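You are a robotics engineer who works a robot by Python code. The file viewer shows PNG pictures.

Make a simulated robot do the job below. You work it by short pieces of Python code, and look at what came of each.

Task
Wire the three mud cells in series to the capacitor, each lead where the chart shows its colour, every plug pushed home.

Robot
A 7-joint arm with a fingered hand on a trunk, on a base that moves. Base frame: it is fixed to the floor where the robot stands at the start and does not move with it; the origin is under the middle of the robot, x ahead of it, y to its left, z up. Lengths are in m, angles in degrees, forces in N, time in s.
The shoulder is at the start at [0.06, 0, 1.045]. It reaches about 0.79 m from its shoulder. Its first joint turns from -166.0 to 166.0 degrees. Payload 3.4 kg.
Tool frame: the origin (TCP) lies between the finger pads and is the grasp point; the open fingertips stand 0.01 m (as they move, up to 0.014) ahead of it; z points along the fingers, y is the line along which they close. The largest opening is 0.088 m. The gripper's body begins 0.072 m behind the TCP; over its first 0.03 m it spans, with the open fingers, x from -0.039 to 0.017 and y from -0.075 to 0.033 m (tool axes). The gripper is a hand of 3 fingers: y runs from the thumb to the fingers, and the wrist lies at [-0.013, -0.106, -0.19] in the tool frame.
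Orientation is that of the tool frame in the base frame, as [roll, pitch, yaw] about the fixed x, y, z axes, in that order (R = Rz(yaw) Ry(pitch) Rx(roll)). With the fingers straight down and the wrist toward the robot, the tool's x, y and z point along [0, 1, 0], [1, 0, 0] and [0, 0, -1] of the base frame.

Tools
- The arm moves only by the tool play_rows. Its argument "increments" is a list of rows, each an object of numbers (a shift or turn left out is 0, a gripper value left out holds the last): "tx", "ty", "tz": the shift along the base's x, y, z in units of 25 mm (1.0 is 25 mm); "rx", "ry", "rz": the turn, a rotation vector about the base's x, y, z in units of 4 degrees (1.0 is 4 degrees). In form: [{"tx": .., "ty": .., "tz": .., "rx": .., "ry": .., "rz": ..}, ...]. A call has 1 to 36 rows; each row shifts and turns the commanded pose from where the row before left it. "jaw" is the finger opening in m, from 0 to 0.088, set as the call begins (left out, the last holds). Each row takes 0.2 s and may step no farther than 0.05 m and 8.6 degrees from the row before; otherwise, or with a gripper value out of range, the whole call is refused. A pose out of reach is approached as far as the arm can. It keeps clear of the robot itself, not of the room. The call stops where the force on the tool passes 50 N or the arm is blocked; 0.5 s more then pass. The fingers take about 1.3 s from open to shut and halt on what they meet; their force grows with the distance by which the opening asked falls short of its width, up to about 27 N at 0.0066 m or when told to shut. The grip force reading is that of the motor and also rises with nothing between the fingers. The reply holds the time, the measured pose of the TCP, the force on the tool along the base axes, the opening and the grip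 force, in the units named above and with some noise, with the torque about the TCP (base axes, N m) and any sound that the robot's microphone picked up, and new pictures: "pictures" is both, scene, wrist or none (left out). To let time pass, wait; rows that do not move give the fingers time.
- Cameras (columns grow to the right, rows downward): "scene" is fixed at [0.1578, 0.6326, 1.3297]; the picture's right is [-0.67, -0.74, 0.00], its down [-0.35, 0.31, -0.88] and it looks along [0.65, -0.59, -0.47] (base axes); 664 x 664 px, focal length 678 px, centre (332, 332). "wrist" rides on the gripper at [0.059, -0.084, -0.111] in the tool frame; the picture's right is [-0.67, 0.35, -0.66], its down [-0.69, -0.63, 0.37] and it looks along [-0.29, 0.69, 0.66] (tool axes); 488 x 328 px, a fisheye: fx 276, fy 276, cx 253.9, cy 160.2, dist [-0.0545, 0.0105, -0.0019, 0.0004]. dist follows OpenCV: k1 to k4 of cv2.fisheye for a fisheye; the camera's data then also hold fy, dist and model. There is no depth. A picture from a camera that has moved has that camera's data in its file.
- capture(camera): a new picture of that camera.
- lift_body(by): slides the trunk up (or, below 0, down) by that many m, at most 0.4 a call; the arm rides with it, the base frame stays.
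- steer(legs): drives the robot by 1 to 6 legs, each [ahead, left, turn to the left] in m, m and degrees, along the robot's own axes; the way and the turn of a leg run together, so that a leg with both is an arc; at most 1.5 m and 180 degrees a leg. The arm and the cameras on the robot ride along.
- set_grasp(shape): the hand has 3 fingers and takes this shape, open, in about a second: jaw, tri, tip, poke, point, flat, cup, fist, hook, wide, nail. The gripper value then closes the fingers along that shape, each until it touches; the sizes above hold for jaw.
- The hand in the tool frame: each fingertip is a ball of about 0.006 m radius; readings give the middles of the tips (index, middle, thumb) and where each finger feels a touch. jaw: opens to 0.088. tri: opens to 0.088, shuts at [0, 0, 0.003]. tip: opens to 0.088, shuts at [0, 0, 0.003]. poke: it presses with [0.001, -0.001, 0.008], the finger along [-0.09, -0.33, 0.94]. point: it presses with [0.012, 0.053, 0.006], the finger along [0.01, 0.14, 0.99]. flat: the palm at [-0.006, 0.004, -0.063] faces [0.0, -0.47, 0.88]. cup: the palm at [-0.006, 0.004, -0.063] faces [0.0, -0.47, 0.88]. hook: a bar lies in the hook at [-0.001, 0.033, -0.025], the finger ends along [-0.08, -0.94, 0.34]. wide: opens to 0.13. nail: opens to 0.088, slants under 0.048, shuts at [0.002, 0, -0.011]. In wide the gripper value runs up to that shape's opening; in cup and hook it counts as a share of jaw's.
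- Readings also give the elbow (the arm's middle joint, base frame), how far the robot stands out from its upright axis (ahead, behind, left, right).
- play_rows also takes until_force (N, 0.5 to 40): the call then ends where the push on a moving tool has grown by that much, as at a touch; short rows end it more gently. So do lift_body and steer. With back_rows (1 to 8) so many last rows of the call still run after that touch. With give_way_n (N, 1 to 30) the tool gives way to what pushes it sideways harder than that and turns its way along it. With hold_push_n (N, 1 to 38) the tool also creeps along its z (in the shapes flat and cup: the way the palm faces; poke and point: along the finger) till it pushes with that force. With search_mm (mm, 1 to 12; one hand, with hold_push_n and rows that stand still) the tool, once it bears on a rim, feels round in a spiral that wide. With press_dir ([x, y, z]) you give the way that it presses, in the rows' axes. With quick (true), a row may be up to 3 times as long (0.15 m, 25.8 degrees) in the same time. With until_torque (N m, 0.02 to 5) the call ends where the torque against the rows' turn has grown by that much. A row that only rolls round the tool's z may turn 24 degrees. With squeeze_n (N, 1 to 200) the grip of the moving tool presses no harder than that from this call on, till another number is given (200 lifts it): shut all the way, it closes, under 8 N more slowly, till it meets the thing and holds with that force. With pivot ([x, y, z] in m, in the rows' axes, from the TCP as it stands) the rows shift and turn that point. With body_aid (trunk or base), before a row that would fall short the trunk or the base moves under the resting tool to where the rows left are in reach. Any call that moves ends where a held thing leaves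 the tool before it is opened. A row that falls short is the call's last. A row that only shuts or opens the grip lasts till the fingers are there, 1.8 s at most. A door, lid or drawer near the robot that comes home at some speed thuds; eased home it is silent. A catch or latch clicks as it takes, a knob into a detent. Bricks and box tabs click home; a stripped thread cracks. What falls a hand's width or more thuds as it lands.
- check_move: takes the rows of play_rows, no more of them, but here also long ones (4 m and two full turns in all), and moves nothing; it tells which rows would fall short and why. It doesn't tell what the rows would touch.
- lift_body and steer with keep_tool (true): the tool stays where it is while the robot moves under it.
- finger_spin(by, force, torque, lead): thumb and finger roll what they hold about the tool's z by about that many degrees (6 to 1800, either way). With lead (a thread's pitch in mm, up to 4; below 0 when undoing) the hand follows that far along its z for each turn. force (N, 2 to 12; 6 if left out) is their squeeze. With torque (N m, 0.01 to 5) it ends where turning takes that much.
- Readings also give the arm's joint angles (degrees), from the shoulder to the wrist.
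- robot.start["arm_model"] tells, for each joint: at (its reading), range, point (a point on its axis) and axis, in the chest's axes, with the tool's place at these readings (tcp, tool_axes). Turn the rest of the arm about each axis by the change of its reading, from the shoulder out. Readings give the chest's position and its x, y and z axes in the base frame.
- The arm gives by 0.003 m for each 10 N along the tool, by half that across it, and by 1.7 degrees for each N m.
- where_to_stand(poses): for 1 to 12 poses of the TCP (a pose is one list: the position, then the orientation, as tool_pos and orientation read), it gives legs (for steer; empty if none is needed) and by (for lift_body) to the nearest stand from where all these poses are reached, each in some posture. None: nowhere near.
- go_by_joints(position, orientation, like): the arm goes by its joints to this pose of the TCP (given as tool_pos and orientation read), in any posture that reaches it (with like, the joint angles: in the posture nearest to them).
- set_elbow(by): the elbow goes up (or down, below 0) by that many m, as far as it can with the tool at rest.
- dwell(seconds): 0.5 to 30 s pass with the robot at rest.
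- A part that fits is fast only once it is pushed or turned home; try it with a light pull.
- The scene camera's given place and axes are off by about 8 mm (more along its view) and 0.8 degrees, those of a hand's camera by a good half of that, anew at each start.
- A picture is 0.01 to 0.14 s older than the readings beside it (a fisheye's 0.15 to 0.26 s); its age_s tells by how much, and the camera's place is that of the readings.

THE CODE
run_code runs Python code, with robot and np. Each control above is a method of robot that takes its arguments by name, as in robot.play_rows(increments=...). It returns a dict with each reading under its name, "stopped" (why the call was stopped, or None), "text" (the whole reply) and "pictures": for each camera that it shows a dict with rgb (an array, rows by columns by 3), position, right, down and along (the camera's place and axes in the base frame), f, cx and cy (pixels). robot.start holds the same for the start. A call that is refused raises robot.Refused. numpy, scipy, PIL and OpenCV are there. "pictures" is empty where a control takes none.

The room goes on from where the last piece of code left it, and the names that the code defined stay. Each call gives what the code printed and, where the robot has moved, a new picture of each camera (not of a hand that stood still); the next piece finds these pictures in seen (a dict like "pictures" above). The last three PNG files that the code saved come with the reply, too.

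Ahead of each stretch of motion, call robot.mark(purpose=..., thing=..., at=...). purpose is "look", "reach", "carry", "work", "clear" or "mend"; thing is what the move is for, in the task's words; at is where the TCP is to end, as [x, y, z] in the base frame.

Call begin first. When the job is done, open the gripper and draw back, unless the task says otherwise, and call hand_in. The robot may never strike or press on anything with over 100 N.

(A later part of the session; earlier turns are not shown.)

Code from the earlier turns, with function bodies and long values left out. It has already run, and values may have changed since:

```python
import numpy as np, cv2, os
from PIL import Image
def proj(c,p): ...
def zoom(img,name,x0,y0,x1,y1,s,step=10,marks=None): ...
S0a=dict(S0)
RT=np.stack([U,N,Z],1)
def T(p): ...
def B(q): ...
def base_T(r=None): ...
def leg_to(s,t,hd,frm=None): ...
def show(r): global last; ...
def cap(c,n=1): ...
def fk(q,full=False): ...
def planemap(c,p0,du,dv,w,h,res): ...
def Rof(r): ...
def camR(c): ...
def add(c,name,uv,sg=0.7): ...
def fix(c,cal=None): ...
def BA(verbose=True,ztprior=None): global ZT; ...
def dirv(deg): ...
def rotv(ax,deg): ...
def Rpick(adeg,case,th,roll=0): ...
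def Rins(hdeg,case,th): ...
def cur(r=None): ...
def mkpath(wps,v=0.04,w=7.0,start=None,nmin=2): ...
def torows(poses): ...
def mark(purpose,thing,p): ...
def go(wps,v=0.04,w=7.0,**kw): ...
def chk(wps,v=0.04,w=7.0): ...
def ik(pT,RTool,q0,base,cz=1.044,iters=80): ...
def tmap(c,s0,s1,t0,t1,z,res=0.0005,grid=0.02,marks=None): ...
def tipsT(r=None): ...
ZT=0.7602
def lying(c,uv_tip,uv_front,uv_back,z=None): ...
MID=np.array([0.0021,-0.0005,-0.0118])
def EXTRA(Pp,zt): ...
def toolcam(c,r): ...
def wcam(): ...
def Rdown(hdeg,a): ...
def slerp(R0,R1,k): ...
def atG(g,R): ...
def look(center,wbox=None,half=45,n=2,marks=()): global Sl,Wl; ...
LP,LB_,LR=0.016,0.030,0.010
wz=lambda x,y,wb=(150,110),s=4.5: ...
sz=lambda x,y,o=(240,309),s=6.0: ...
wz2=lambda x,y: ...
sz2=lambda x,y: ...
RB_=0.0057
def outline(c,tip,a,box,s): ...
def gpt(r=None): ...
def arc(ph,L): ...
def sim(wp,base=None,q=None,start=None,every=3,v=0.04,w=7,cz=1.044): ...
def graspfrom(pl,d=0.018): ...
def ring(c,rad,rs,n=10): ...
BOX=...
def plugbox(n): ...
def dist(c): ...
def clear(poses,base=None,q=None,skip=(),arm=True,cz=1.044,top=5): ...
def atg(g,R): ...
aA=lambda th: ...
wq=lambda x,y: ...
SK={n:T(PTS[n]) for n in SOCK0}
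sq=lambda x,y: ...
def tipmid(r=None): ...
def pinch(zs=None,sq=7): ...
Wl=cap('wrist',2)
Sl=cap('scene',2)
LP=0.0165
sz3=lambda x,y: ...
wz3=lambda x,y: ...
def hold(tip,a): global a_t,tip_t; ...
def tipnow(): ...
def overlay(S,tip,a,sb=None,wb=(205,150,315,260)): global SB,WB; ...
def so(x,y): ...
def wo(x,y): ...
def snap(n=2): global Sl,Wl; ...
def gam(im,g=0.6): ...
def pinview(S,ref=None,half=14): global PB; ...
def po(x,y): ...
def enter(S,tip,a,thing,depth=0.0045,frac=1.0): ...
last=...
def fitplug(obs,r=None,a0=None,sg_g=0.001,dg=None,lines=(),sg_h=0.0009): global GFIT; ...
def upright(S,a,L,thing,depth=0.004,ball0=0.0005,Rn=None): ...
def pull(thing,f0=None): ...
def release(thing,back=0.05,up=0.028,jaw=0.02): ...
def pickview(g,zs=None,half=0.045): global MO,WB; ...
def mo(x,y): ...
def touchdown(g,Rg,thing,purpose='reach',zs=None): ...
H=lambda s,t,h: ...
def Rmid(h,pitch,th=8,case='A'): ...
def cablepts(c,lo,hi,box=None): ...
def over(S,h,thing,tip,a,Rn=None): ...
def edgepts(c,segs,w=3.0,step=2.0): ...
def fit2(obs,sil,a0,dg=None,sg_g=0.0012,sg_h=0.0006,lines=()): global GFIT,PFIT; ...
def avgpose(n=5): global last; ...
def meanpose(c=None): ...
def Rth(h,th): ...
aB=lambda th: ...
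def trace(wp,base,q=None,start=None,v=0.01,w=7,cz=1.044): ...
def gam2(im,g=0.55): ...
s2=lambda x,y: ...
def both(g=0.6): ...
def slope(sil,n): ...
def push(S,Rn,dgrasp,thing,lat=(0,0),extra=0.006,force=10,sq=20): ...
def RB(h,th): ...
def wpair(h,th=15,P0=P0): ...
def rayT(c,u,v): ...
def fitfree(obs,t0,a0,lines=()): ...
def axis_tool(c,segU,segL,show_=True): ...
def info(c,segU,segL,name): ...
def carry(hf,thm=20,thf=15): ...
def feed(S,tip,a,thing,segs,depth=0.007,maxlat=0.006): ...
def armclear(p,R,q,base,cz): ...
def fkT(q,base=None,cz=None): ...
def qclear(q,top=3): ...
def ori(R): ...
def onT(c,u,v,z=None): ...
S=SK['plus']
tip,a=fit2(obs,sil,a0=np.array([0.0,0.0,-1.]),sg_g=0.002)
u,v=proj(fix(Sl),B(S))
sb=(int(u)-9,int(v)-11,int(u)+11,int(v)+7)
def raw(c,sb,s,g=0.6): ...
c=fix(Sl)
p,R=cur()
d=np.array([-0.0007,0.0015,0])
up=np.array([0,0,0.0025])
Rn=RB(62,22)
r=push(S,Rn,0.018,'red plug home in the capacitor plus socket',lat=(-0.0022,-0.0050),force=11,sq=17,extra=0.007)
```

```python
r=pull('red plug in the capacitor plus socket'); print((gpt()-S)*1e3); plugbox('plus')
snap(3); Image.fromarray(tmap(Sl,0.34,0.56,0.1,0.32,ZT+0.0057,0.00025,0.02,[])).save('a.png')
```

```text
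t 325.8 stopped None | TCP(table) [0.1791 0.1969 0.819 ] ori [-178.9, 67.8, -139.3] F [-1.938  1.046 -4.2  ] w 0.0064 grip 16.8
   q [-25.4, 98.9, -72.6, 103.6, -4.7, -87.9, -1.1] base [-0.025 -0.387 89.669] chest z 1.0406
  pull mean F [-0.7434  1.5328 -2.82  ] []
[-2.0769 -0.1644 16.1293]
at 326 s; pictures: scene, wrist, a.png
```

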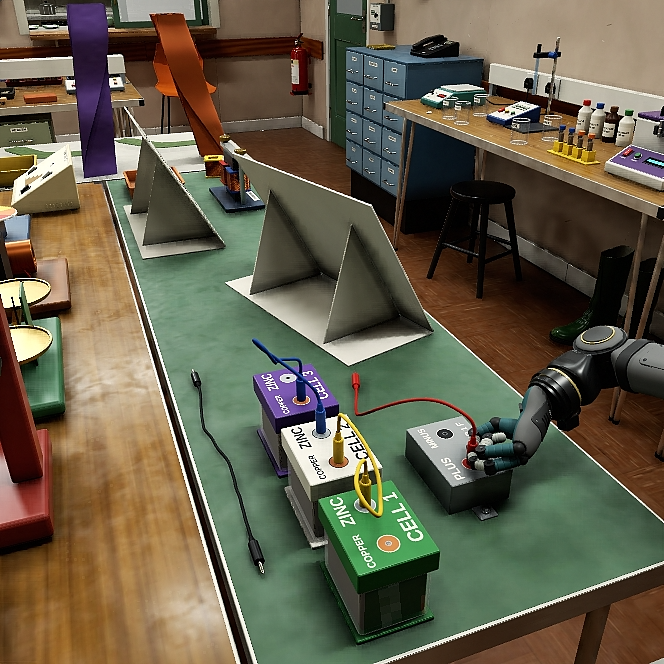

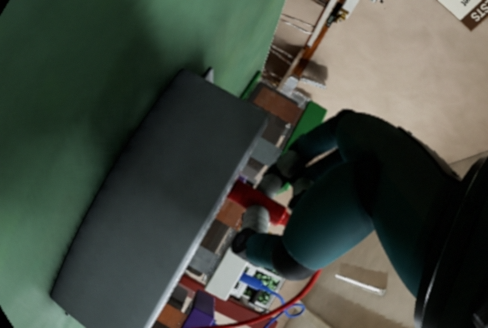

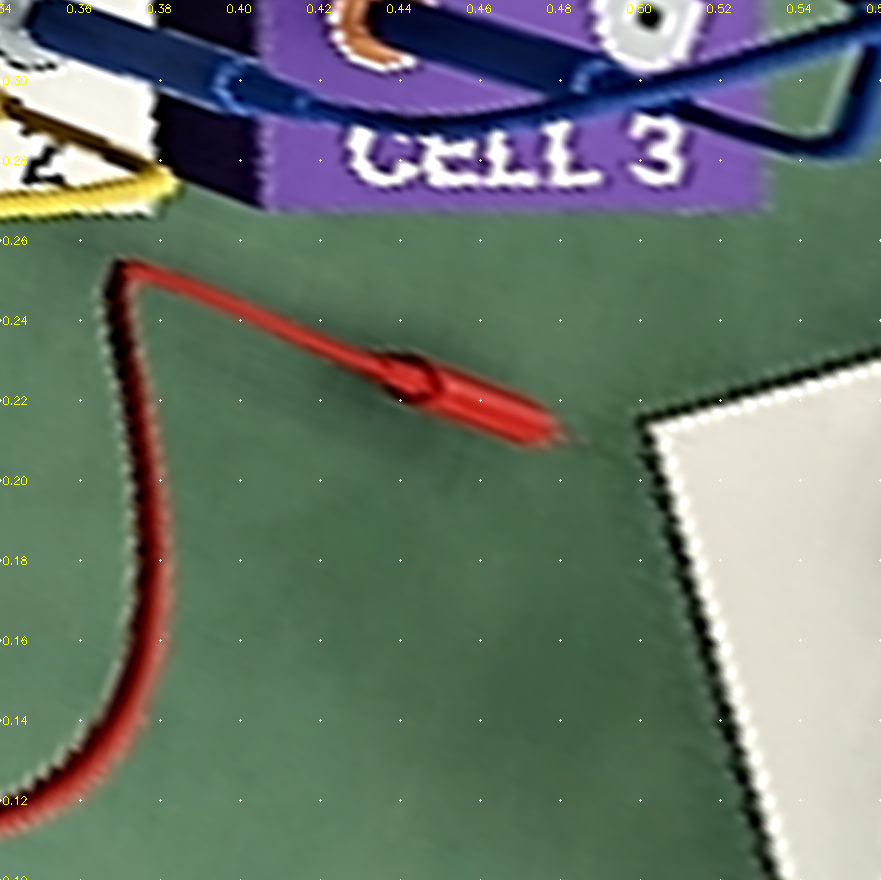

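```python
gt=MID; cz=last['chest position'][2]; S1=SK['c1cu']; g2=np.array([0.458,0.2195,ZT+0.006])
BOX['rarc']=(np.array([0.18,0.17,0.83]),np.array([0.33,0.21,0.885]))
Rg=Rpick(-18,'A',14,2); p,R=cur(); b0=np.array(base_T())
wpa=[(p-dirv(62)*0.02+[0,0,0.004],R),(p+[-0.02,-0.06,0.03],R),(np.array([0.18,0.085,0.90]),slerp(R,Rg,.55)),(np.array([0.22,0.08,0.93]),Rg)]
q=trace(wpa,tuple(b0),cz=cz,v=0.03); clear(mkpath(wpa)[2:],cz=cz)
def RA(h,th): return Rdown(h,aA(th))
for b1 in [(0.12,-0.30,90),(0.16,-0.28,90)]:
    st=(wpa[-1][0]+np.r_[(np.array(b1)-b0)[:2],0],Rg); print(b1,st[0])
    wpb=[atg(g2+[-0.01,-0.022,0.04],Rg),atg(g2,Rg)]
    q1=trace(wpb,b1,q=q,start=st,cz=cz,v=0.03); clear(mkpath(wpb,start=st),base=b1,q=q,cz=cz)
    for hf in (70,85):
        wpc=[atg(g2+[-0.02,0,0.05],Rth(160,90)),atg([0.33,0.25,0.90],Rth(145,55)),atg([0.17,0.27,0.93],Rth(115,25)),atg([0.05,0.30,0.91],RA(hf+8,12)),atg(S1+[0,0,0.042],RA(hf,10)),atg(S1+[0,0,0.018],RA(hf,30))]
        trace(wpc,b1,q=q1,start=wpb[-1],cz=cz,v=0.03); clear(mkpath(wpc,start=wpb[-1]),base=b1,q=q1,cz=cz,top=7)
```

```text
err 0.0001 end [-37.  70. -94. 116. -77. -57. 104.] min [-47.  70. -94. 103. -77. -96.  -1.] max [-25.  99. -72. 135.  -4. -56. 104.] maxstep 10.0
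clear: [(('thumb', 'cap'), 23, 0), (('fing', 'cap'), 24, 0), (('thumb', 'rarc'), 28, 0), (('fing', 'p_plus'), 34, 0), (('fing', 'rarc'), 35, 0)] ik err 0.0 q [-37.  71. -94. 116. -77. -57. 104.]
(0.12, -0.3, 90) [0.3648 0.167  0.93  ]
   err 0.0001 end [ -8.  88. -71.  86. -55. -45.  95.] min [-37.  70. -94.  86. -77. -57.  93.] max [ -8.  88. -71. 116. -55. -45. 104.] maxstep 5.0
clear: [(('cam', 'rarc'), 2, 8), (('palm', 'table'), 40, 8), (('wrist', 'rarc'), 48, 8), (('forearm', 'rarc'), 50, 8), (('flange', 'rarc'), 51, 8)] ik err 0.0 q [ -8.  88. -70.  86. -55. -45.  95.]
   err 0.0001 end [ -55.  112. -108.   57.   55.   66.  147.] min [ -85.   50. -108.   57.  -66.  -65.   95.] max [ -5. 117. -64. 127.  56.  66. 167.] maxstep 23.0
clear: [(('fing', 'yloop'), -7, 22), (('cam', 'rarc'), 2, 0), (('fing', 'c1'), 3, 26), (('thumb', 'rarc'), 3, 8), (('thumb', 'c1'), 9, 26), (('palm', 'yloop'), 13, 26), (('fing', 'p_c1zn'), 16, 24)] ik err 0.0001 q [ -55.  112. -108.   57.   54.   66.  147.]
   err 0.0001 end [-66. 112. -98.  78.  61.  44. 129.] min [-86.  50. -98.  78. -66. -65.  95.] max [ -5. 117. -63. 127.  61.  44. 158.] maxstep 25.0
clear: [(('fing', 'yloop'), -8, 22), (('cam', 'rarc'), 2, 0), (('fing', 'c1'), 3, 24), (('thumb', 'rarc'), 4, 8), (('fing', 'p_c1zn'), 5, 24), (('fing', 'yloop2'), 8, 20), (('palm', 'yloop'), 10, 24)] ik err 0.0001 q [-66. 112. -98.  78.  62.  44. 129.]
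(0.16, -0.28, 90) [0.4048 0.187  0.93  ]
   err 0.0001 end [-17.  86. -70.  98. -50. -46.  91.] min [-37.  70. -94.  98. -77. -57.  90.] max [-17.  86. -70. 116. -50. -46. 104.] maxstep 4.0
clear: [(('cam', 'rarc'), 2, 7), (('palm', 'table'), 40, 7), (('wrist', 'rarc'), 48, 7), (('forearm', 'rarc'), 49, 7), (('flange', 'rarc'), 51, 7)] ik err 0.0 q [-17.  86. -70.  98. -51. -46.  91.]
   err 0.0001 end [ -60.  111. -108.   56.   53.   71.  150.] min [ -93.   49. -109.   56.  -64.  -64.   91.] max [-14. 117. -67. 133.  55.  71. 168.] maxstep 23.0
clear: [(('fing', 'yloop'), -7, 22), (('cam', 'rarc'), 2, 0), (('fing', 'c1'), 3, 26), (('thumb', 'rarc'), 3, 8), (('thumb', 'c1'), 9, 26), (('palm', 'yloop'), 13, 26), (('fing', 'p_c1zn'), 16, 24)] ik err 0.0001 q [ -60.  111. -107.   56.   53.   71.  150.]
   err 0.0001 end [-71. 112. -98.  78.  58.  48. 134.] min [-93.  49. -98.  78. -64. -64.  91.] max [-14. 117. -66. 133.  58.  48. 161.] maxstep 20.0
clear: [(('fing', 'yloop'), -8, 22), (('cam', 'rarc'), 2, 0), (('fing', 'c1'), 3, 24), (('thumb', 'rarc'), 4, 8), (('fing', 'p_c1zn'), 5, 24), (('fing', 'yloop2'), 8, 20), (('palm', 'yloop'), 10, 24)] ik err 0.0001 q [-71. 112. -97.  78.  58.  48. 134.]
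at 326 s; pictures: none, as the robot has not moved
```

```python
Rg=Rpick(-18,'A',8,2); hov=atg(g2+[-0.008,-0.022,0.04],Rg)
wpa=[(p-dirv(62)*0.02+[0,0,0.004],R),(p+[-0.02,-0.06,0.03],R),(np.array([0.17,0.10,0.90]),slerp(R,Rg,.35))]
qa=trace(wpa,tuple(b0),cz=cz,v=0.03)
for b1 in [(0.14,-0.29,90)]:
  for seed in ([30,50,0,90,-30,-10,30],[10,55,-25,90,-50,-20,60],[50,55,30,90,30,-10,-40],[30,50,0,90,60,10,-60]):
    qh,e1,e2,_=ik(*hov,seed,b1,cz); print('hover q',qh.round(0),e1)
    q1=trace([atg(g2,Rg)],b1,q=qh,start=hov,cz=cz,v=0.01)
    for hf in (72,):
        wpc=[atg(g2+[-0.02,0,0.05],Rth(160,90)),atg([0.33,0.25,0.91],Rth(145,55)),atg([0.17,0.27,0.935],Rth(115,25)),atg([0.045,0.30,0.905],RA(hf+5,12)),atg(S1+[0,0,0.042],RA(hf,10)),atg(S1+[0,0,0.018],RA(hf,30))]
        trace(wpc,b1,q=q1,start=atg(g2,Rg),cz=cz,v=0.03)
```

```text
err 0.0001 end [-43.  88. -84. 133. -22. -83.  33.] min [-43.  88. -84. 103. -22. -97.  -1.] max [-25.  99. -72. 133.  -4. -83.  33.] maxstep 6.0
hover q [ 49.  44.  12.  99. -51.  -2.  24.] 3.7496610449040954e-05
   err 0.0001 end [ 44.  53.   8.  90. -50.  -3.  24.] min [ 44.  44.   8.  90. -51.  -3.  24.] max [ 49.  53.  12.  99. -50.  -2.  24.] maxstep 2.0
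   err 0.0001 end [ -4.  77.  46.  60.  66. -94.  14.] min [ -7.  29.   8.  60. -54. -99.  14.] max [ 81.  77.  58. 130.  66.  14.  43.] maxstep 13.0
hover q [ 20.  46. -24.  99. -76. -19.  67.] 7.3220664174151455e-06
   err 0.0002 end [ 21.  56. -23.  90. -72. -19.  66.] min [ 20.  46. -24.  90. -76. -19.  66.] max [ 21.  56. -23.  99. -72. -19.  67.] maxstep 2.0
   err 0.0001 end [-25.  67.   4.  60. 104. -75.  15.] min [-34.  23. -24.  60. -97. -78.  15.] max [ 22.  69.   4. 130. 104. -19. 115.] maxstep 19.0
hover q [ 53.  45.  16.  99.  23.  -1. -52.] 8.680697028903576e-06
   err 0.0002 end [ 50.  54.  15.  90.  22.  -2. -52.] min [ 50.  45.  15.  90.  22.  -2. -52.] max [ 53.  54.  16.  99.  23.  -1. -52.] maxstep 2.0
   err 0.0001 end [   6.  103.   91.   60.   15. -109.   -4.] min [   6.   37.   14.   60.    5. -115.  -52.] max [ 89. 103.  91. 130.  53.  13.  23.] maxstep 16.0
hover q [ 55.  45.  18.  99.  53.  -2. -84.] 2.1981938824735033e-05
   err 0.0002 end [ 53.  55.  18.  90.  52.  -4. -85.] min [ 53.  45.  18.  90.  52.  -4. -85.] max [ 55.  55.  19.  99.  53.  -2. -84.] maxstep 2.0
   err 0.0002 end [-54.  80. -54.  60. 164. -56.  -4.] min [ -86.   22.  -81.   60.   52.  -56. -101.] max [ 53.  90.  18. 130. 164.  46.  16.] maxstep 51.0
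at 326 s; pictures: none, as the robot has not moved
```

```python
b1=(0.14,-0.29,90); qh,_,_,_=ik(*hov,[10,55,-25,90,-50,-20,60],b1,cz)
wpa=[(p-dirv(62)*0.02+[0,0,0.004],R),(p+[-0.02,-0.052,0.03],R),(np.array([0.16,0.125,0.925]),slerp(R,Rg,.2))]
qa=clear(mkpath(wpa,0.03)[2:],cz=cz)
_fkT=fkT
def jpath(qa,qb,base,n=9):
    global fkT
    fkT=lambda q:_fkT(q,base)
    for k in np.linspace(0,1,n): print(round(k,2),*qclear(np.array(qa)+(np.array(qb)-qa)*k))
    fkT=_fkT
jpath(qa,qh,b1)
```

```text
clear: [(('thumb', 'cap'), 15, 0), (('thumb', 'rarc'), 15, 0), (('fing', 'cap'), 17, 0), (('fing', 'p_plus'), 23, 0), (('thumb', 'p_plus'), 27, 0)] ik err 0.0 q [-41.  90. -87. 130. -19. -89.  24.]
0.0 [0.322 0.223 0.925] [(('thumb', 'rarc'), 35), (('fing', 'rarc'), 44), (('palm', 'rarc'), 57)]
0.12 [0.365 0.2   0.863] [(('fing', 'rarc'), 2), (('palm', 'rarc'), 7), (('thumb', 'rarc'), 19)]
0.25 [0.389 0.175 0.81 ] [(('palm', 'rarc'), 4), (('fing', 'rarc'), 16), (('thumb', 'rarc'), 42)]
0.38 [0.397 0.157 0.769] [(('palm', 'rarc'), 22), (('fing', 'rarc'), 45), (('palm', 'table'), 51)]
0.5 [0.399 0.149 0.743] [(('palm', 'table'), 27), (('palm', 'rarc'), 39), (('flange', 'rarc'), 59)]
0.62 [0.4   0.15  0.732] [(('palm', 'table'), 17), (('palm', 'rarc'), 46), (('flange', 'rarc'), 55)]
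0.75 [0.408 0.162 0.737] [(('palm', 'table'), 22), (('palm', 'rarc'), 49), (('flange', 'rarc'), 53)]
0.88 [0.425 0.178 0.758] [(('cam', 'rarc'), 41), (('palm', 'table'), 44), (('flange', 'rarc'), 57)]
1.0 [0.454 0.197 0.795] [(('cam', 'rarc'), 26), (('flange', 'chart'), 70), (('flange', 'rarc'), 74)]
at 326 s; pictures: none, as the robot has not moved
```

```python
wpa=[(p-dirv(62)*0.02+[0,0,0.004],R),(p+[-0.02,-0.052,0.03],R),(np.array([0.175,0.10,0.90]),slerp(R,Rg,.5)),(np.array([0.235,0.095,0.92]),Rg)]
qa=clear(mkpath(wpa,0.03)[2:],cz=cz); chk(wpa,0.03)
jpath(qa,qh,b1)
```

```text
clear: [(('thumb', 'cap'), 18, 0), (('thumb', 'rarc'), 20, 0), (('fing', 'cap'), 20, 0), (('fing', 'p_plus'), 27, 0), (('fing', 'rarc'), 30, 0)] ik err 0.0 q [-29.  72. -91. 109. -73. -63. 105.]
18 every row is in reach
fingertips at the last pose, as now bent (base frame): [[0.552, -0.037, 0.934], [0.549, -0.049, 0.972], [0.541, -0.052, 0.934]]
0.0 [0.397 0.193 0.92 ] [(('thumb', 'rarc'), 63), (('fing', 'rarc'), 78), (('palm', 'rarc'), 99)]
0.12 [0.42  0.18  0.882] [(('thumb', 'rarc'), 71), (('fing', 'rarc'), 86), (('palm', 'rarc'), 87)]
0.25 [0.434 0.17  0.849] [(('cam', 'rarc'), 76), (('flange', 'chart'), 77), (('thumb', 'rarc'), 79)]
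0.38 [0.443 0.163 0.821] [(('cam', 'rarc'), 60), (('flange', 'chart'), 71), (('palm', 'rarc'), 83)]
0.5 [0.447 0.161 0.799] [(('cam', 'rarc'), 52), (('flange', 'chart'), 68), (('flange', 'rarc'), 83)]
0.62 [0.448 0.164 0.786] [(('cam', 'rarc'), 46), (('flange', 'chart'), 69), (('palm', 'table'), 71)]
0.75 [0.449 0.172 0.78 ] [(('cam', 'rarc'), 40), (('palm', 'table'), 66), (('flange', 'chart'), 70)]
0.88 [0.45  0.184 0.784] [(('cam', 'rarc'), 32), (('palm', 'table'), 69), (('flange', 'chart'), 71)]
1.0 [0.454 0.197 0.795] [(('cam', 'rarc'), 26), (('flange', 'chart'), 70), (('flange', 'rarc'), 74)]
at 326 s; pictures: scene, wrist
```

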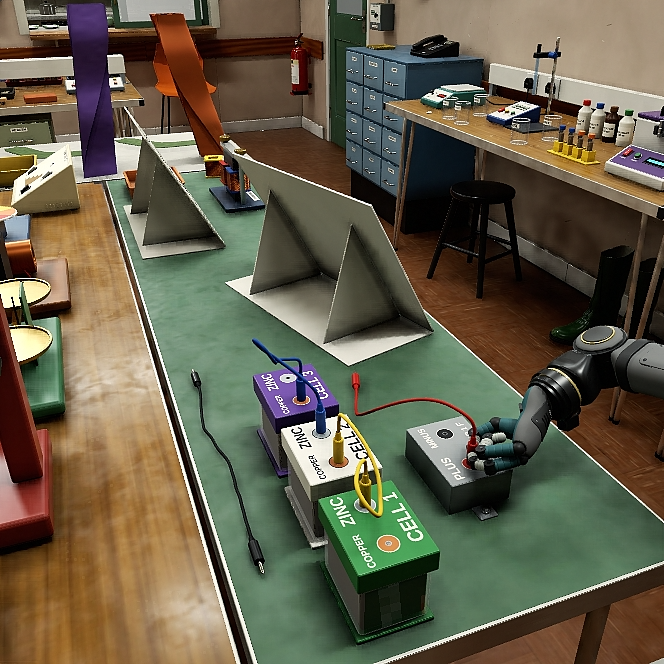

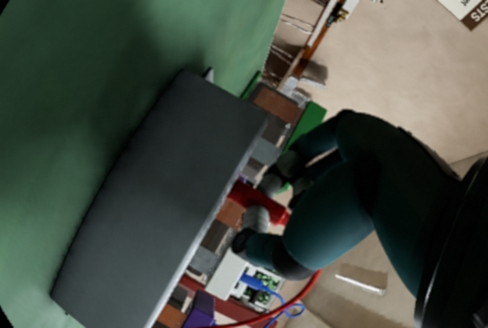

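```python
mark('clear','red plug in the capacitor plus socket',wpa[1][0])
r=robot.play_rows(increments=[{'tz':-0.07},{}],jaw=0.022,squeeze_n=200); show(r)
mark('reach','free plug of the red lead',hov[0])
r=go(wpa,v=0.028,w=7)
r=robot.steer(legs=[leg_to(*b1)]); show(r)
cz=last['chest position'][2]; qh,_,_,_=ik(*hov,[10,55,-25,90,-50,-20,60],base_T(),cz); print(qh.round(0)); jpath(last['joint angles'],qh,base_T())
snap(2); Image.fromarray(tmap(Sl,0.34,0.56,0.1,0.32,ZT+0.0057,0.00025,0.02,[])).save('a.png')
```

```text
t 326.8 stopped None | TCP(table) [0.179  0.1946 0.8207] ori [-178.7, 67.8, -139.0] F [ 0.7066 -0.144  -1.    ] w 0.0193 grip 0.1
   q [-25.6, 99.0, -72.6, 103.8, -4.7, -88.0, -1.1] base [-0.025 -0.387 89.669] chest z 1.0407
t 330.8 stopped None | TCP(table) [0.2351 0.0946 0.9201] ori [178.0, 8.1, 139.2] F [-0.4596 -0.7272  0.4   ] w 0.0229 grip 0.1
   q [-29.9, 63.5, -86.7, 109.7, -78.7, -55.4, 104.1] base [-0.025 -0.387 89.669] chest z 1.04
   rows 18 err mm [-0.1  0.4 -0.1] deg 0.37
t 332.6 stopped None | TCP(table) [0.396  0.1945 0.9195] ori [177.9, 8.2, 139.8] F [-0.0412  0.6311  0.1   ] w 0.0229 grip 0.1
   q [-29.9, 63.5, -86.7, 109.8, -78.6, -55.3, 104.0] base [ 0.144 -0.289 89.969] chest z 1.0401
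[ 19.  46. -24. 100. -75. -19.  66.]
0.0 [0.398 0.195 0.921] [(('thumb', 'rarc'), 63), (('fing', 'rarc'), 79), (('palm', 'rarc'), 100)]
0.12 [0.416 0.187 0.887] [(('thumb', 'rarc'), 67), (('fing', 'rarc'), 82), (('palm', 'rarc'), 86)]
0.25 [0.428 0.18  0.857] [(('thumb', 'rarc'), 73), (('cam', 'rarc'), 77), (('palm', 'rarc'), 81)]
0.38 [0.437 0.175 0.832] [(('cam', 'rarc'), 60), (('flange', 'chart'), 76), (('palm', 'rarc'), 78)]
0.5 [0.442 0.174 0.812] [(('cam', 'rarc'), 48), (('flange', 'chart'), 73), (('flange', 'rarc'), 77)]
0.62 [0.445 0.176 0.798] [(('cam', 'rarc'), 41), (('flange', 'chart'), 72), (('flange', 'rarc'), 74)]
0.75 [0.447 0.18  0.791] [(('cam', 'rarc'), 35), (('flange', 'chart'), 72), (('flange', 'rarc'), 73)]
0.88 [0.45  0.188 0.79 ] [(('cam', 'rarc'), 30), (('flange', 'chart'), 72), (('flange', 'rarc'), 72)]
1.0 [0.454 0.197 0.795] [(('cam', 'rarc'), 26), (('flange', 'chart'), 70), (('flange', 'rarc'), 74)]
at 333 s; pictures: scene, wrist, a.png
```

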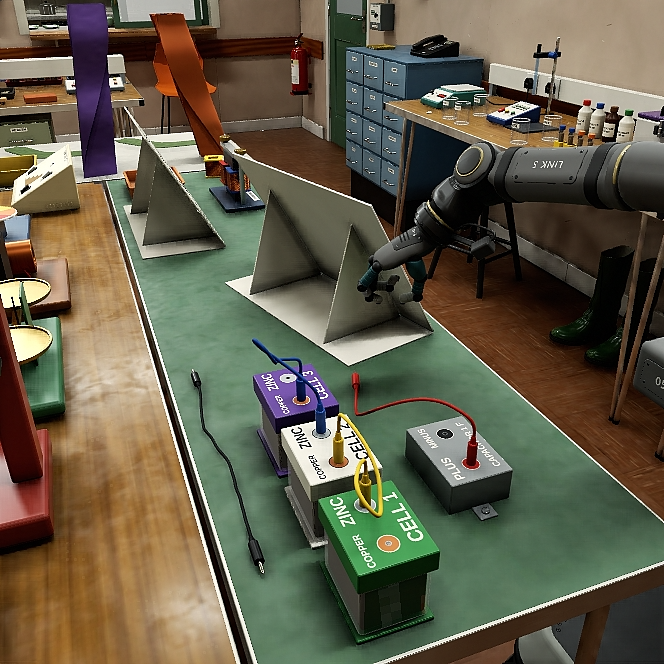

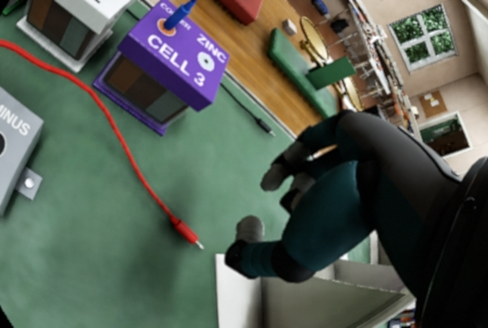

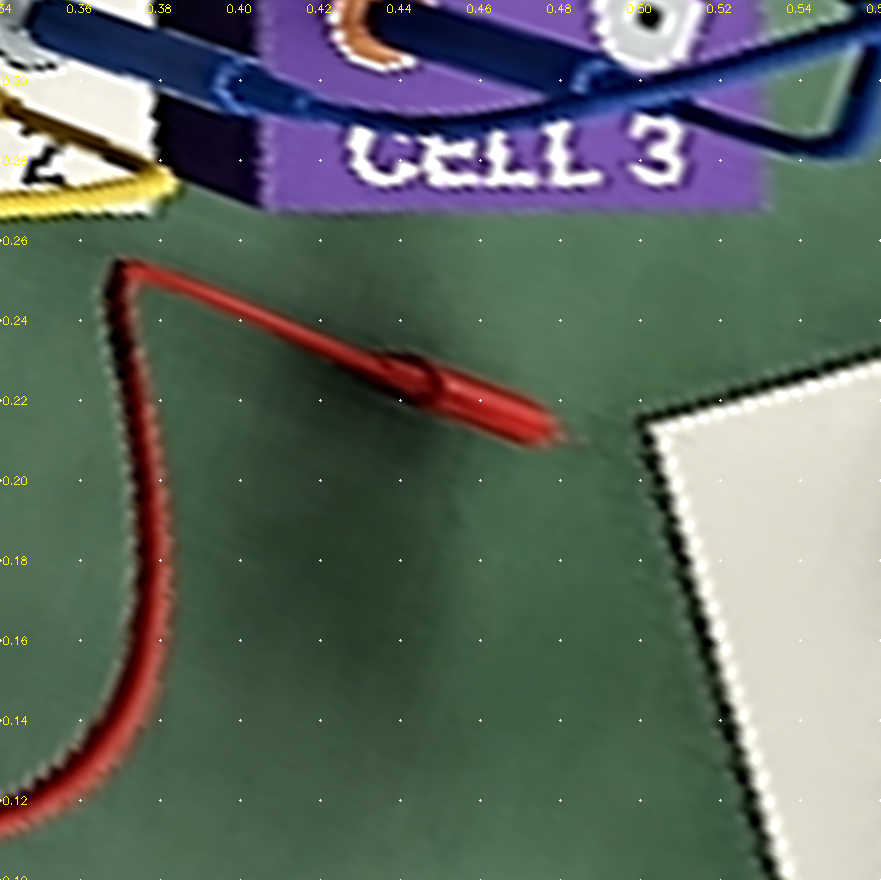

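```python
r=robot.go_by_joints(position=[float(x) for x in B(hov[0])],orientation=ori(Rg),like=[float(x) for x in qh.round(1)]); show(r)
snap(3); pickview(g2,ZT)
```

```text
t 334.6 stopped None | TCP(table) [0.4542 0.197  0.7948] ori [178.2, 8.0, 139.7] F [-0.2607  0.1097 -0.1   ] w 0.0229 grip 0.0
   q [19.1, 45.8, -24.2, 99.9, -76.1, -18.9, 67.7] base [ 0.144 -0.289 89.969] chest z 1.0406
map origin 0.41300000000000003 0.2645 res 0.000125 wrist box (166, 128, 286, 248)
at 335 s; pictures: scene, wrist, a.png
```

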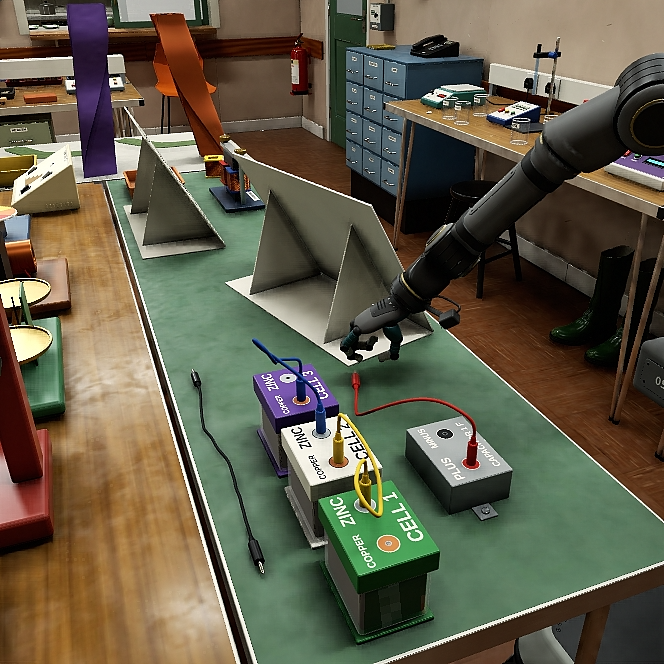

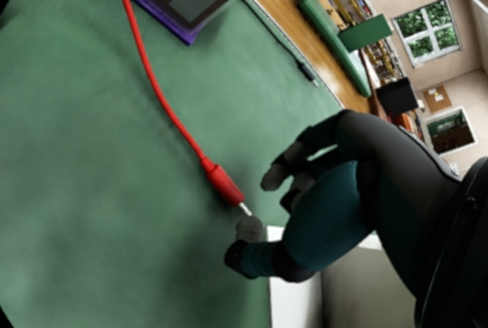

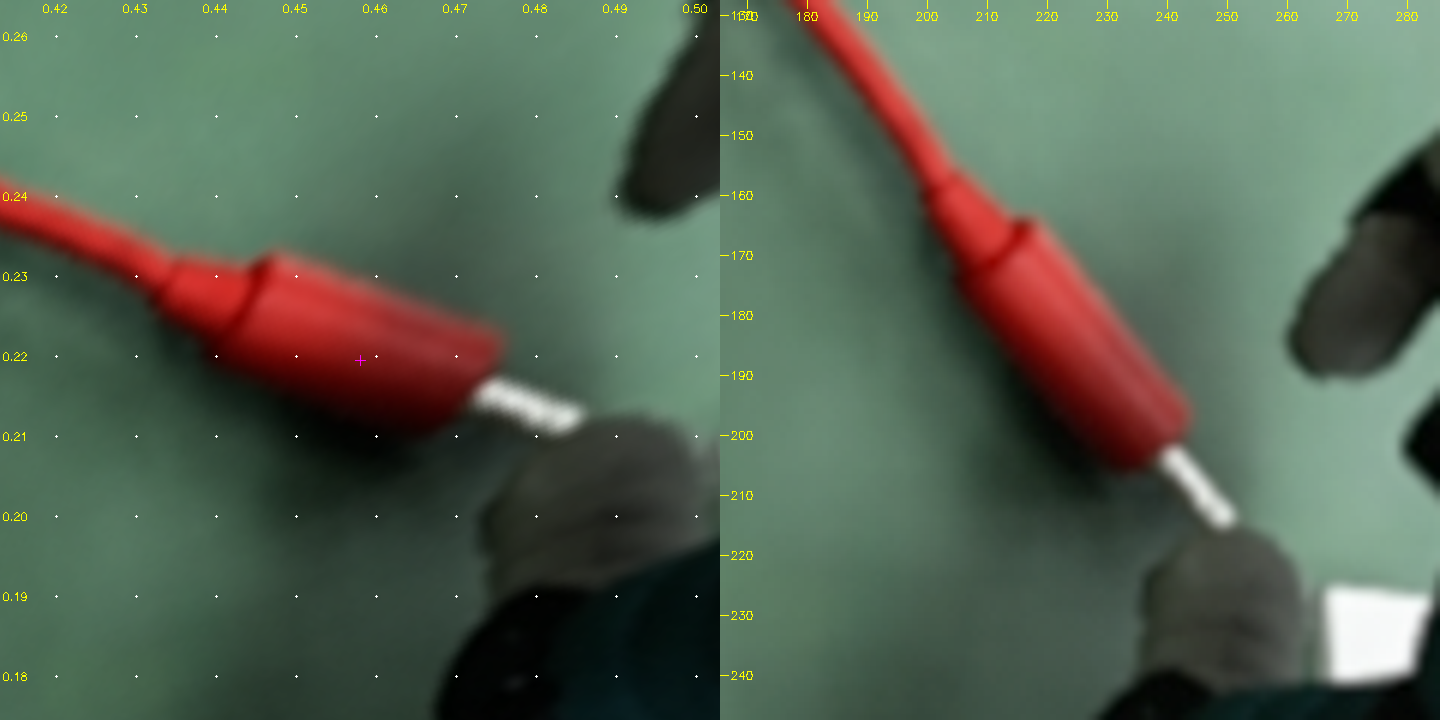

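```python
f_=np.array([0.4708,0.2160,ZT+0.006]); g2=f_-dirv(-20)*0.0185; Rg=Rpick(-20,'A',10,2)
r=touchdown(g2,Rg,'free plug of the red lead')
snap(2); pickview(g2,ZT)
```

```text
t 337.9 stopped stopped in row 10: the force on the tool changed by as much as was asked; the commanded pose now lies on the row's line, as far along as the tool got | TCP(table) [0.4576 0.2214 0.7563] ori [177.7, 9.9, 137.5] F [0.1234 1.0221 2.9   ] w 0.0217 grip 0.1
   q [16.8, 55.4, -24.4, 92.4, -64.3, -16.0, 62.0] base [ 0.144 -0.289 89.969] chest z 1.0405
[[0.0056, 0.0143, -0.0038], None, [0.0062, -0.0132, -0.0051]]
tip heights [6.0248 5.9543] mid-g [ 0.7568 -0.0053 -0.0104]
map origin 0.40841568651546073 0.26732737265152484 res 0.000125 wrist box (200, 143, 320, 263)
at 338 s; pictures: scene, wrist, a.png
```

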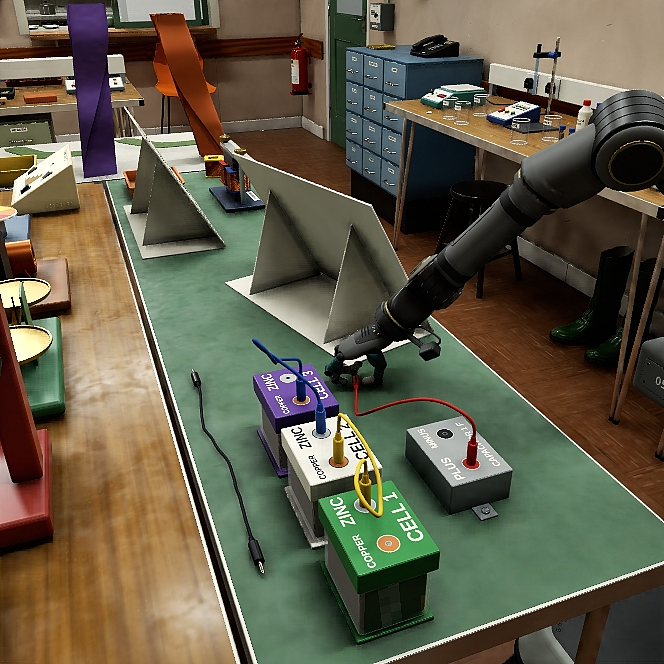

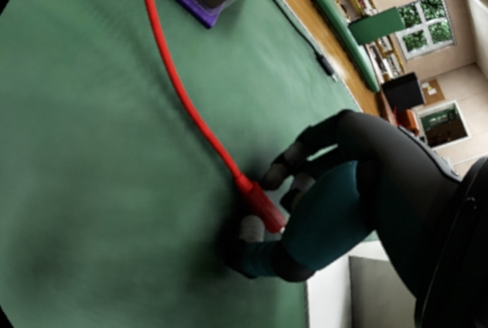

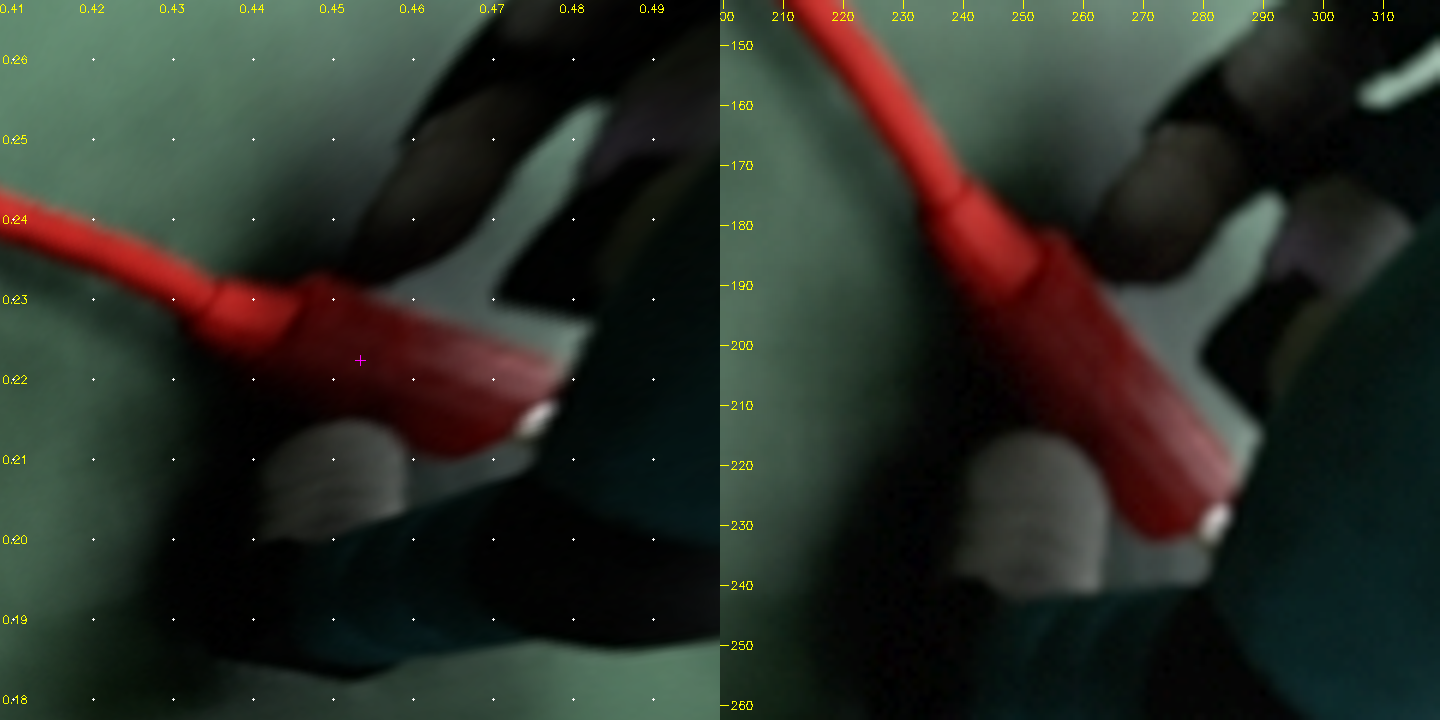

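```python
r=pinch(sq=9)
S=SK['c1cu']; p,R=cur(); mark('carry','second red plug to cell 1 copper socket',p+[-0.01,0,0.025])
r=go([(p+[0,0,0.008],R),(p+[-0.008,0.001,0.026],R)],v=0.009); print(r['fingertips'],r.get('touch'))
gt=tipmid(); cz=last['chest position'][2]; hf=72; BOX.pop('rarc')
wpc=[atg([0.41,0.228,0.845],Rth(158,85)),atg([0.32,0.238,0.915],Rth(145,55)),atg([0.18,0.245,0.945],Rth(118,26)),atg([0.06,0.28,0.92],RA(hf+12,13)),atg(S+[-0.011,-0.035,0.046],RA(hf,11)),atg(S+[-0.002,-0.004,0.044],RA(hf,11))]
trace(wpc,base_T(),cz=cz,v=0.028); clear(mkpath(wpc,0.028),cz=cz,top=7); chk(wpc,0.028)
snap(1); WB=(195,140,315,260); SB=(330,330,410,410); both()
```

```text
t 340.1 stopped None | TCP(table) [0.4559 0.2219 0.7557] ori [177.7, 9.9, 137.5] F [ 0.6894 -0.367   4.8   ] w 0.0077 grip 8.8
   q [16.7, 55.6, -24.5, 92.4, -63.8, -16.1, 61.7] base [ 0.144 -0.289 89.969] chest z 1.0406
[[0.0026, 0.0075, -0.0103], [-0.007, -0.0017, -0.0488], [0.0021, -0.0128, -0.0114]] [[0.0041, 0.0041, -0.0089], None, [0.003, -0.0083, -0.0113]]
tip heights [4.9368 5.303 ]
t 341.9 stopped None | TCP(table) [0.4479 0.2224 0.78  ] ori [177.8, 10.0, 137.5] F [ 0.3327  0.2435 -0.2   ] w 0.0069 grip 4.3
   q [17.4, 50.1, -22.1, 95.1, -70.3, -13.3, 65.8] base [ 0.144 -0.289 89.969] chest z 1.0406
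   rows 6 err mm [-0.   0.5  1.7] deg 0.14
[[0.003, 0.0084, -0.0098], [-0.007, -0.003, -0.0484], [0.0021, -0.0128, -0.0114]] [[0.0034, 0.0044, -0.0102], None, [0.002, -0.0077, -0.0121]]
   err 0.0001 end [-28.  69.   3.  64.  91. -82.  35.] min [ -30.   17.  -22.   64. -102.  -83.   35.] max [ 22.  69.   3. 136.  92. -13. 114.] maxstep 19.0
clear: [(('fing', 'yloop'), -7, 23), (('fing', 'yloop2'), 17, 23), (('fing', 'p_c1zn'), 18, 23), (('thumb', 'yloop'), 20, 23), (('fing', 'c1'), 22, 23), (('palm', 'yloop'), 25, 23), (('palm', 'c1'), 30, 23)] ik err 0.0001 q [-28.  69.   3.  64.  91. -82.  35.]
23 every row is in reach
fingertips at the last pose, as now bent (base frame): [[0.484, 0.256, 0.899], [0.45, 0.234, 0.896], [0.467, 0.268, 0.898]]
at 342 s; pictures: scene, wrist, a.png
```

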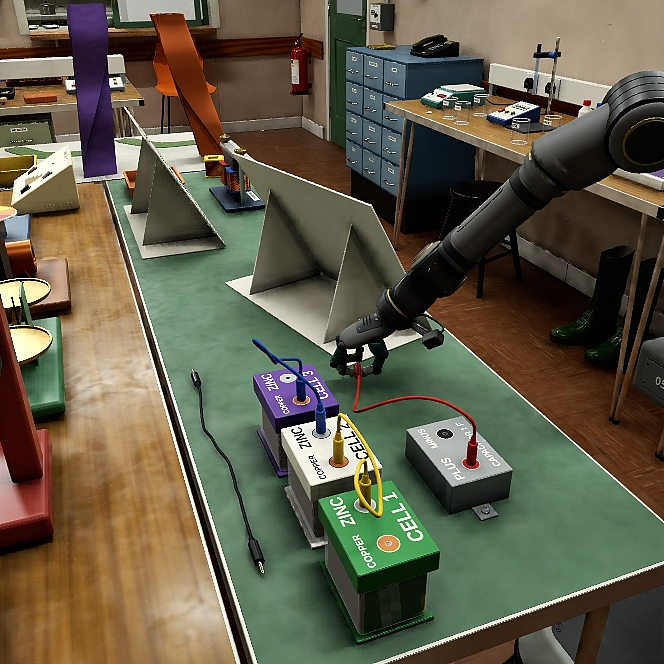

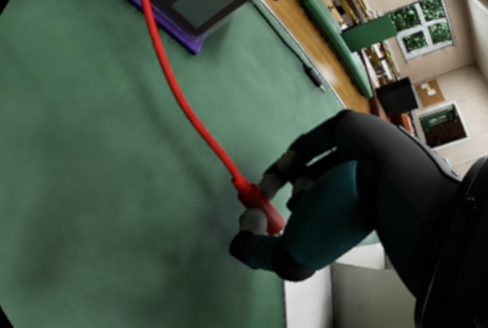

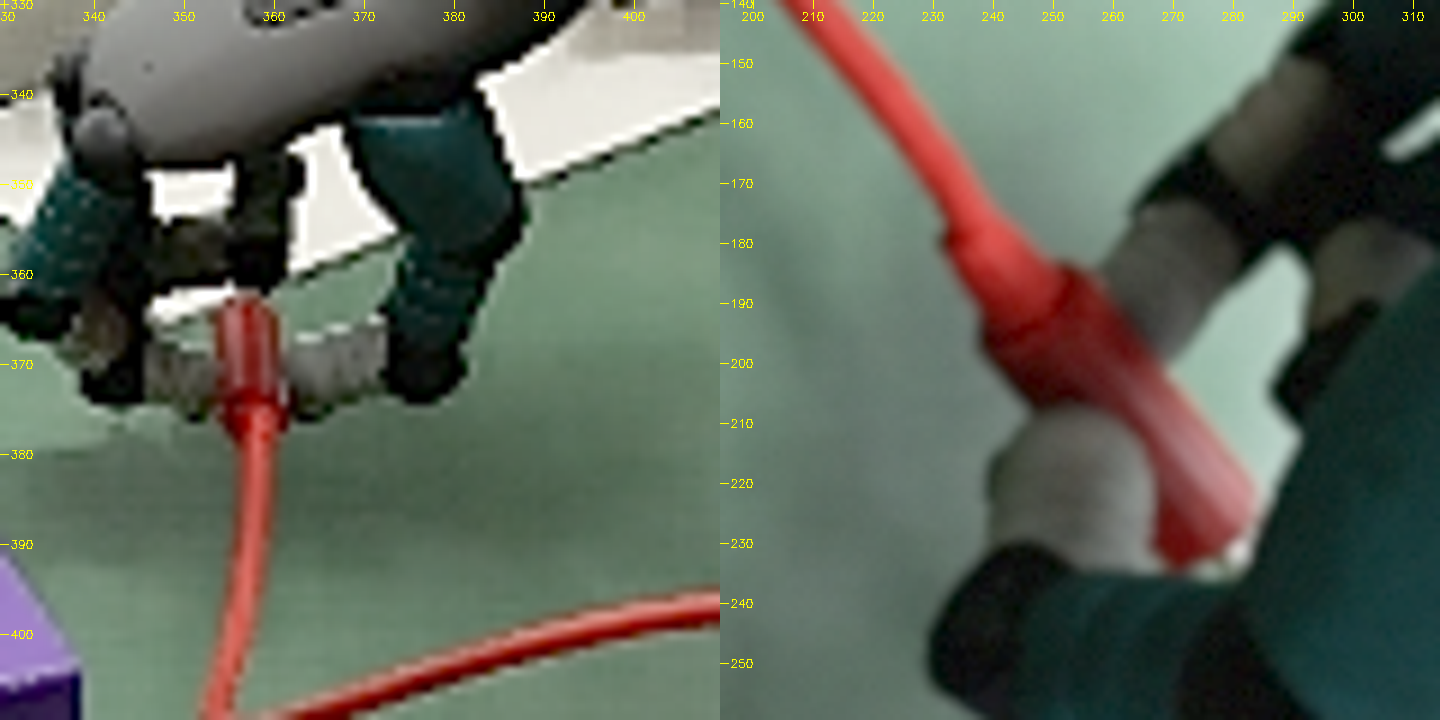

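```python
mark('carry','second red plug to cell 1 copper socket',wpc[-2][0])
r=go(wpc[:-1],v=0.028,w=6,squeeze_n=13); print(r['fingertips'],r.get('touch'))
snap(2); u,v=proj(fix(Sl),B(S)); SB=(int(u)-25,int(v)-65,int(u)+55,int(v)+15); WB=(195,140,315,260); both(); print(SB,u,v)
```

```text
t 348.1 stopped None | TCP(table) [0.0456 0.3283 0.8951] ori [-178.8, -79.2, 48.7] F [ 0.3019 -0.7409 -1.    ] w 0.0061 grip 5.9
   q [-29.4, 63.9, 3.4, 73.5, 91.3, -83.3, 40.6] base [ 0.144 -0.289 89.969] chest z 1.0409
   rows 25 err mm [-0.1 -0.1  1.2] deg 0.31
[[0.0037, 0.006, -0.0104], [-0.0075, -0.0022, -0.0484], [0.0021, -0.0128, -0.0114]] [[0.0029, 0.0039, -0.0115], None, [0.0024, -0.0082, -0.0109]]
(362, 477, 442, 557) 387.7903692524184 542.6908291378862
at 348 s; pictures: scene, wrist, a.png
```

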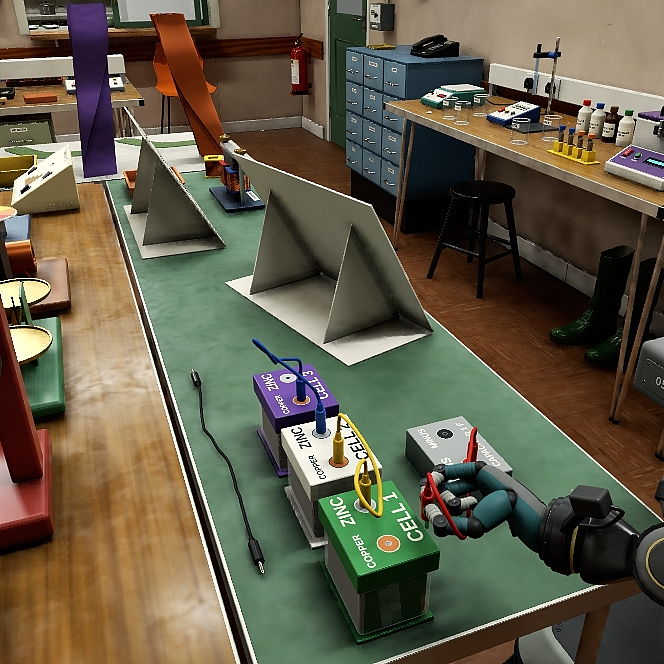

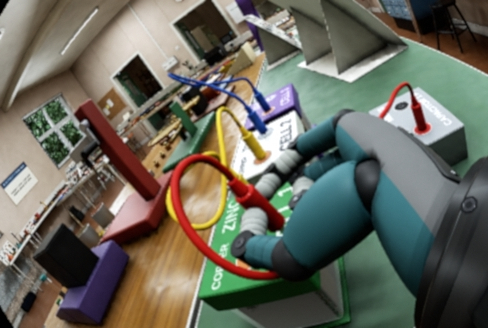

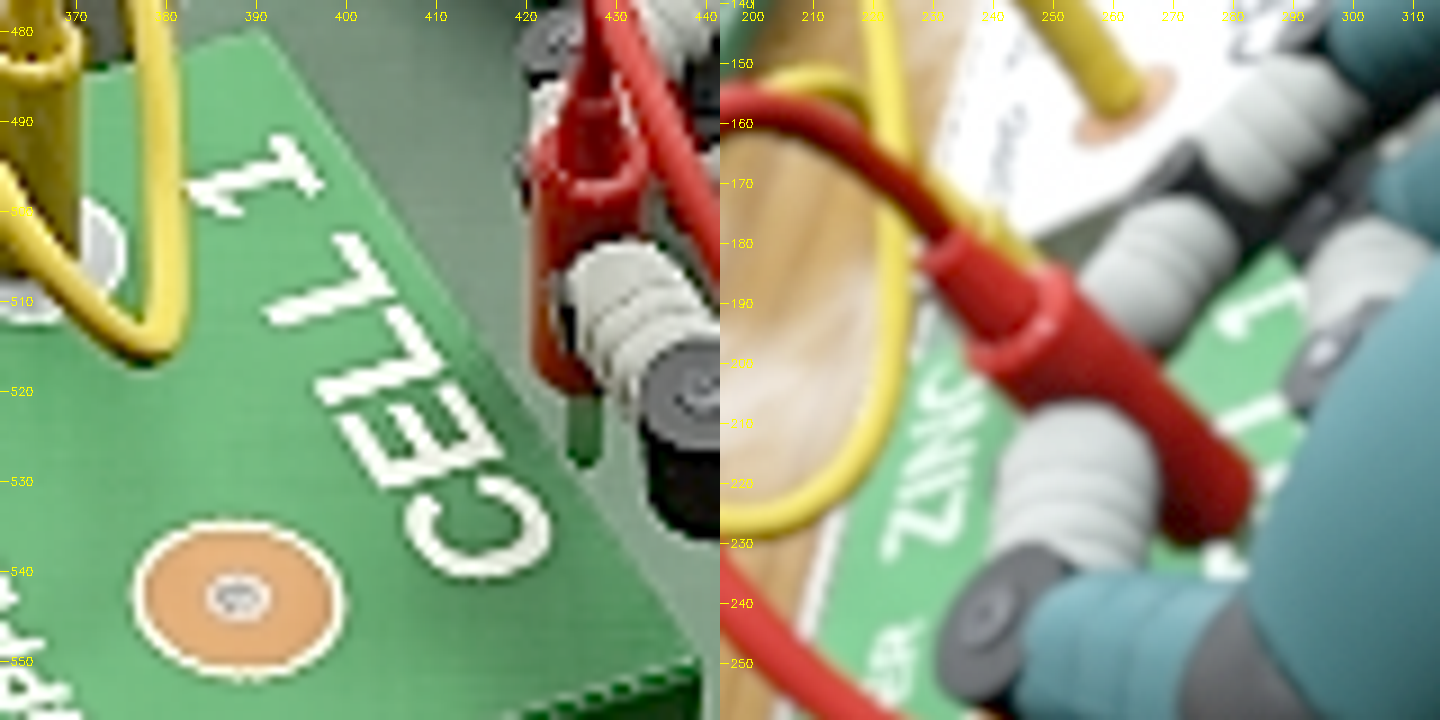

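```python
obs=[(Sl,0.002,*so(585,450),0.35),(Sl,LP+LB_,*so(588,152),0.6),(Wl,LP+LB_,*wo(1018,318),1.0),(Wl,LP+LB_+LR,*wo(940,245),1.2),(Wl,LP,*wo(1200,497),1.5)]
segs=[(wo(1085,295),wo(1235,452),RB_),(wo(985,380),wo(1020,412),RB_)]
sil=edgepts(Wl,segs)
tip,a=fit2(obs,sil,a0=np.array([0.0,0.0,-1.]),sg_g=0.0015); print('ball-S',((tip-a*0.002-S)*1e3).round(1))
Image.fromarray(np.hstack([zoom(gam2(Sl['rgb'],0.7),None,350,410,520,590,4,10)[:720],zoom(gam2(Wl['rgb'],0.7),None,150,120,330,300,4,10)[:720]])).save('b.png')
```

```text
tip [0.0459 0.3177 0.8653] +- [0.6 0.4 0.6] axis [ 0.0782 -0.0802 -0.9937] tilt 6.4 tool axis [-0.9853  0.1039  0.1357] grasp 0.0352 dh [ 0.5  0.1  0.5 -0.1] 
res [-0.5  0.4  1.2  0.3 -0.9 -0.4 -0.6 -0.5  1.4  1.1 -1.8 -0.4 -0.1 -0.   0.9  0.1  0.8 -0.2  0.   0.  -0.  -0.3 -0.3 -0.4  0.3  1.2  1.4 -0.1 -0.3 -0.3 -0.2
 -0.2 -0.2 -0.4 -0.5  0.2 -0.1 -0.1  0.3  0.1 -0.2]
ball-S [ -5.6 -36.6  12.5]
at 348 s; pictures: b.png
```

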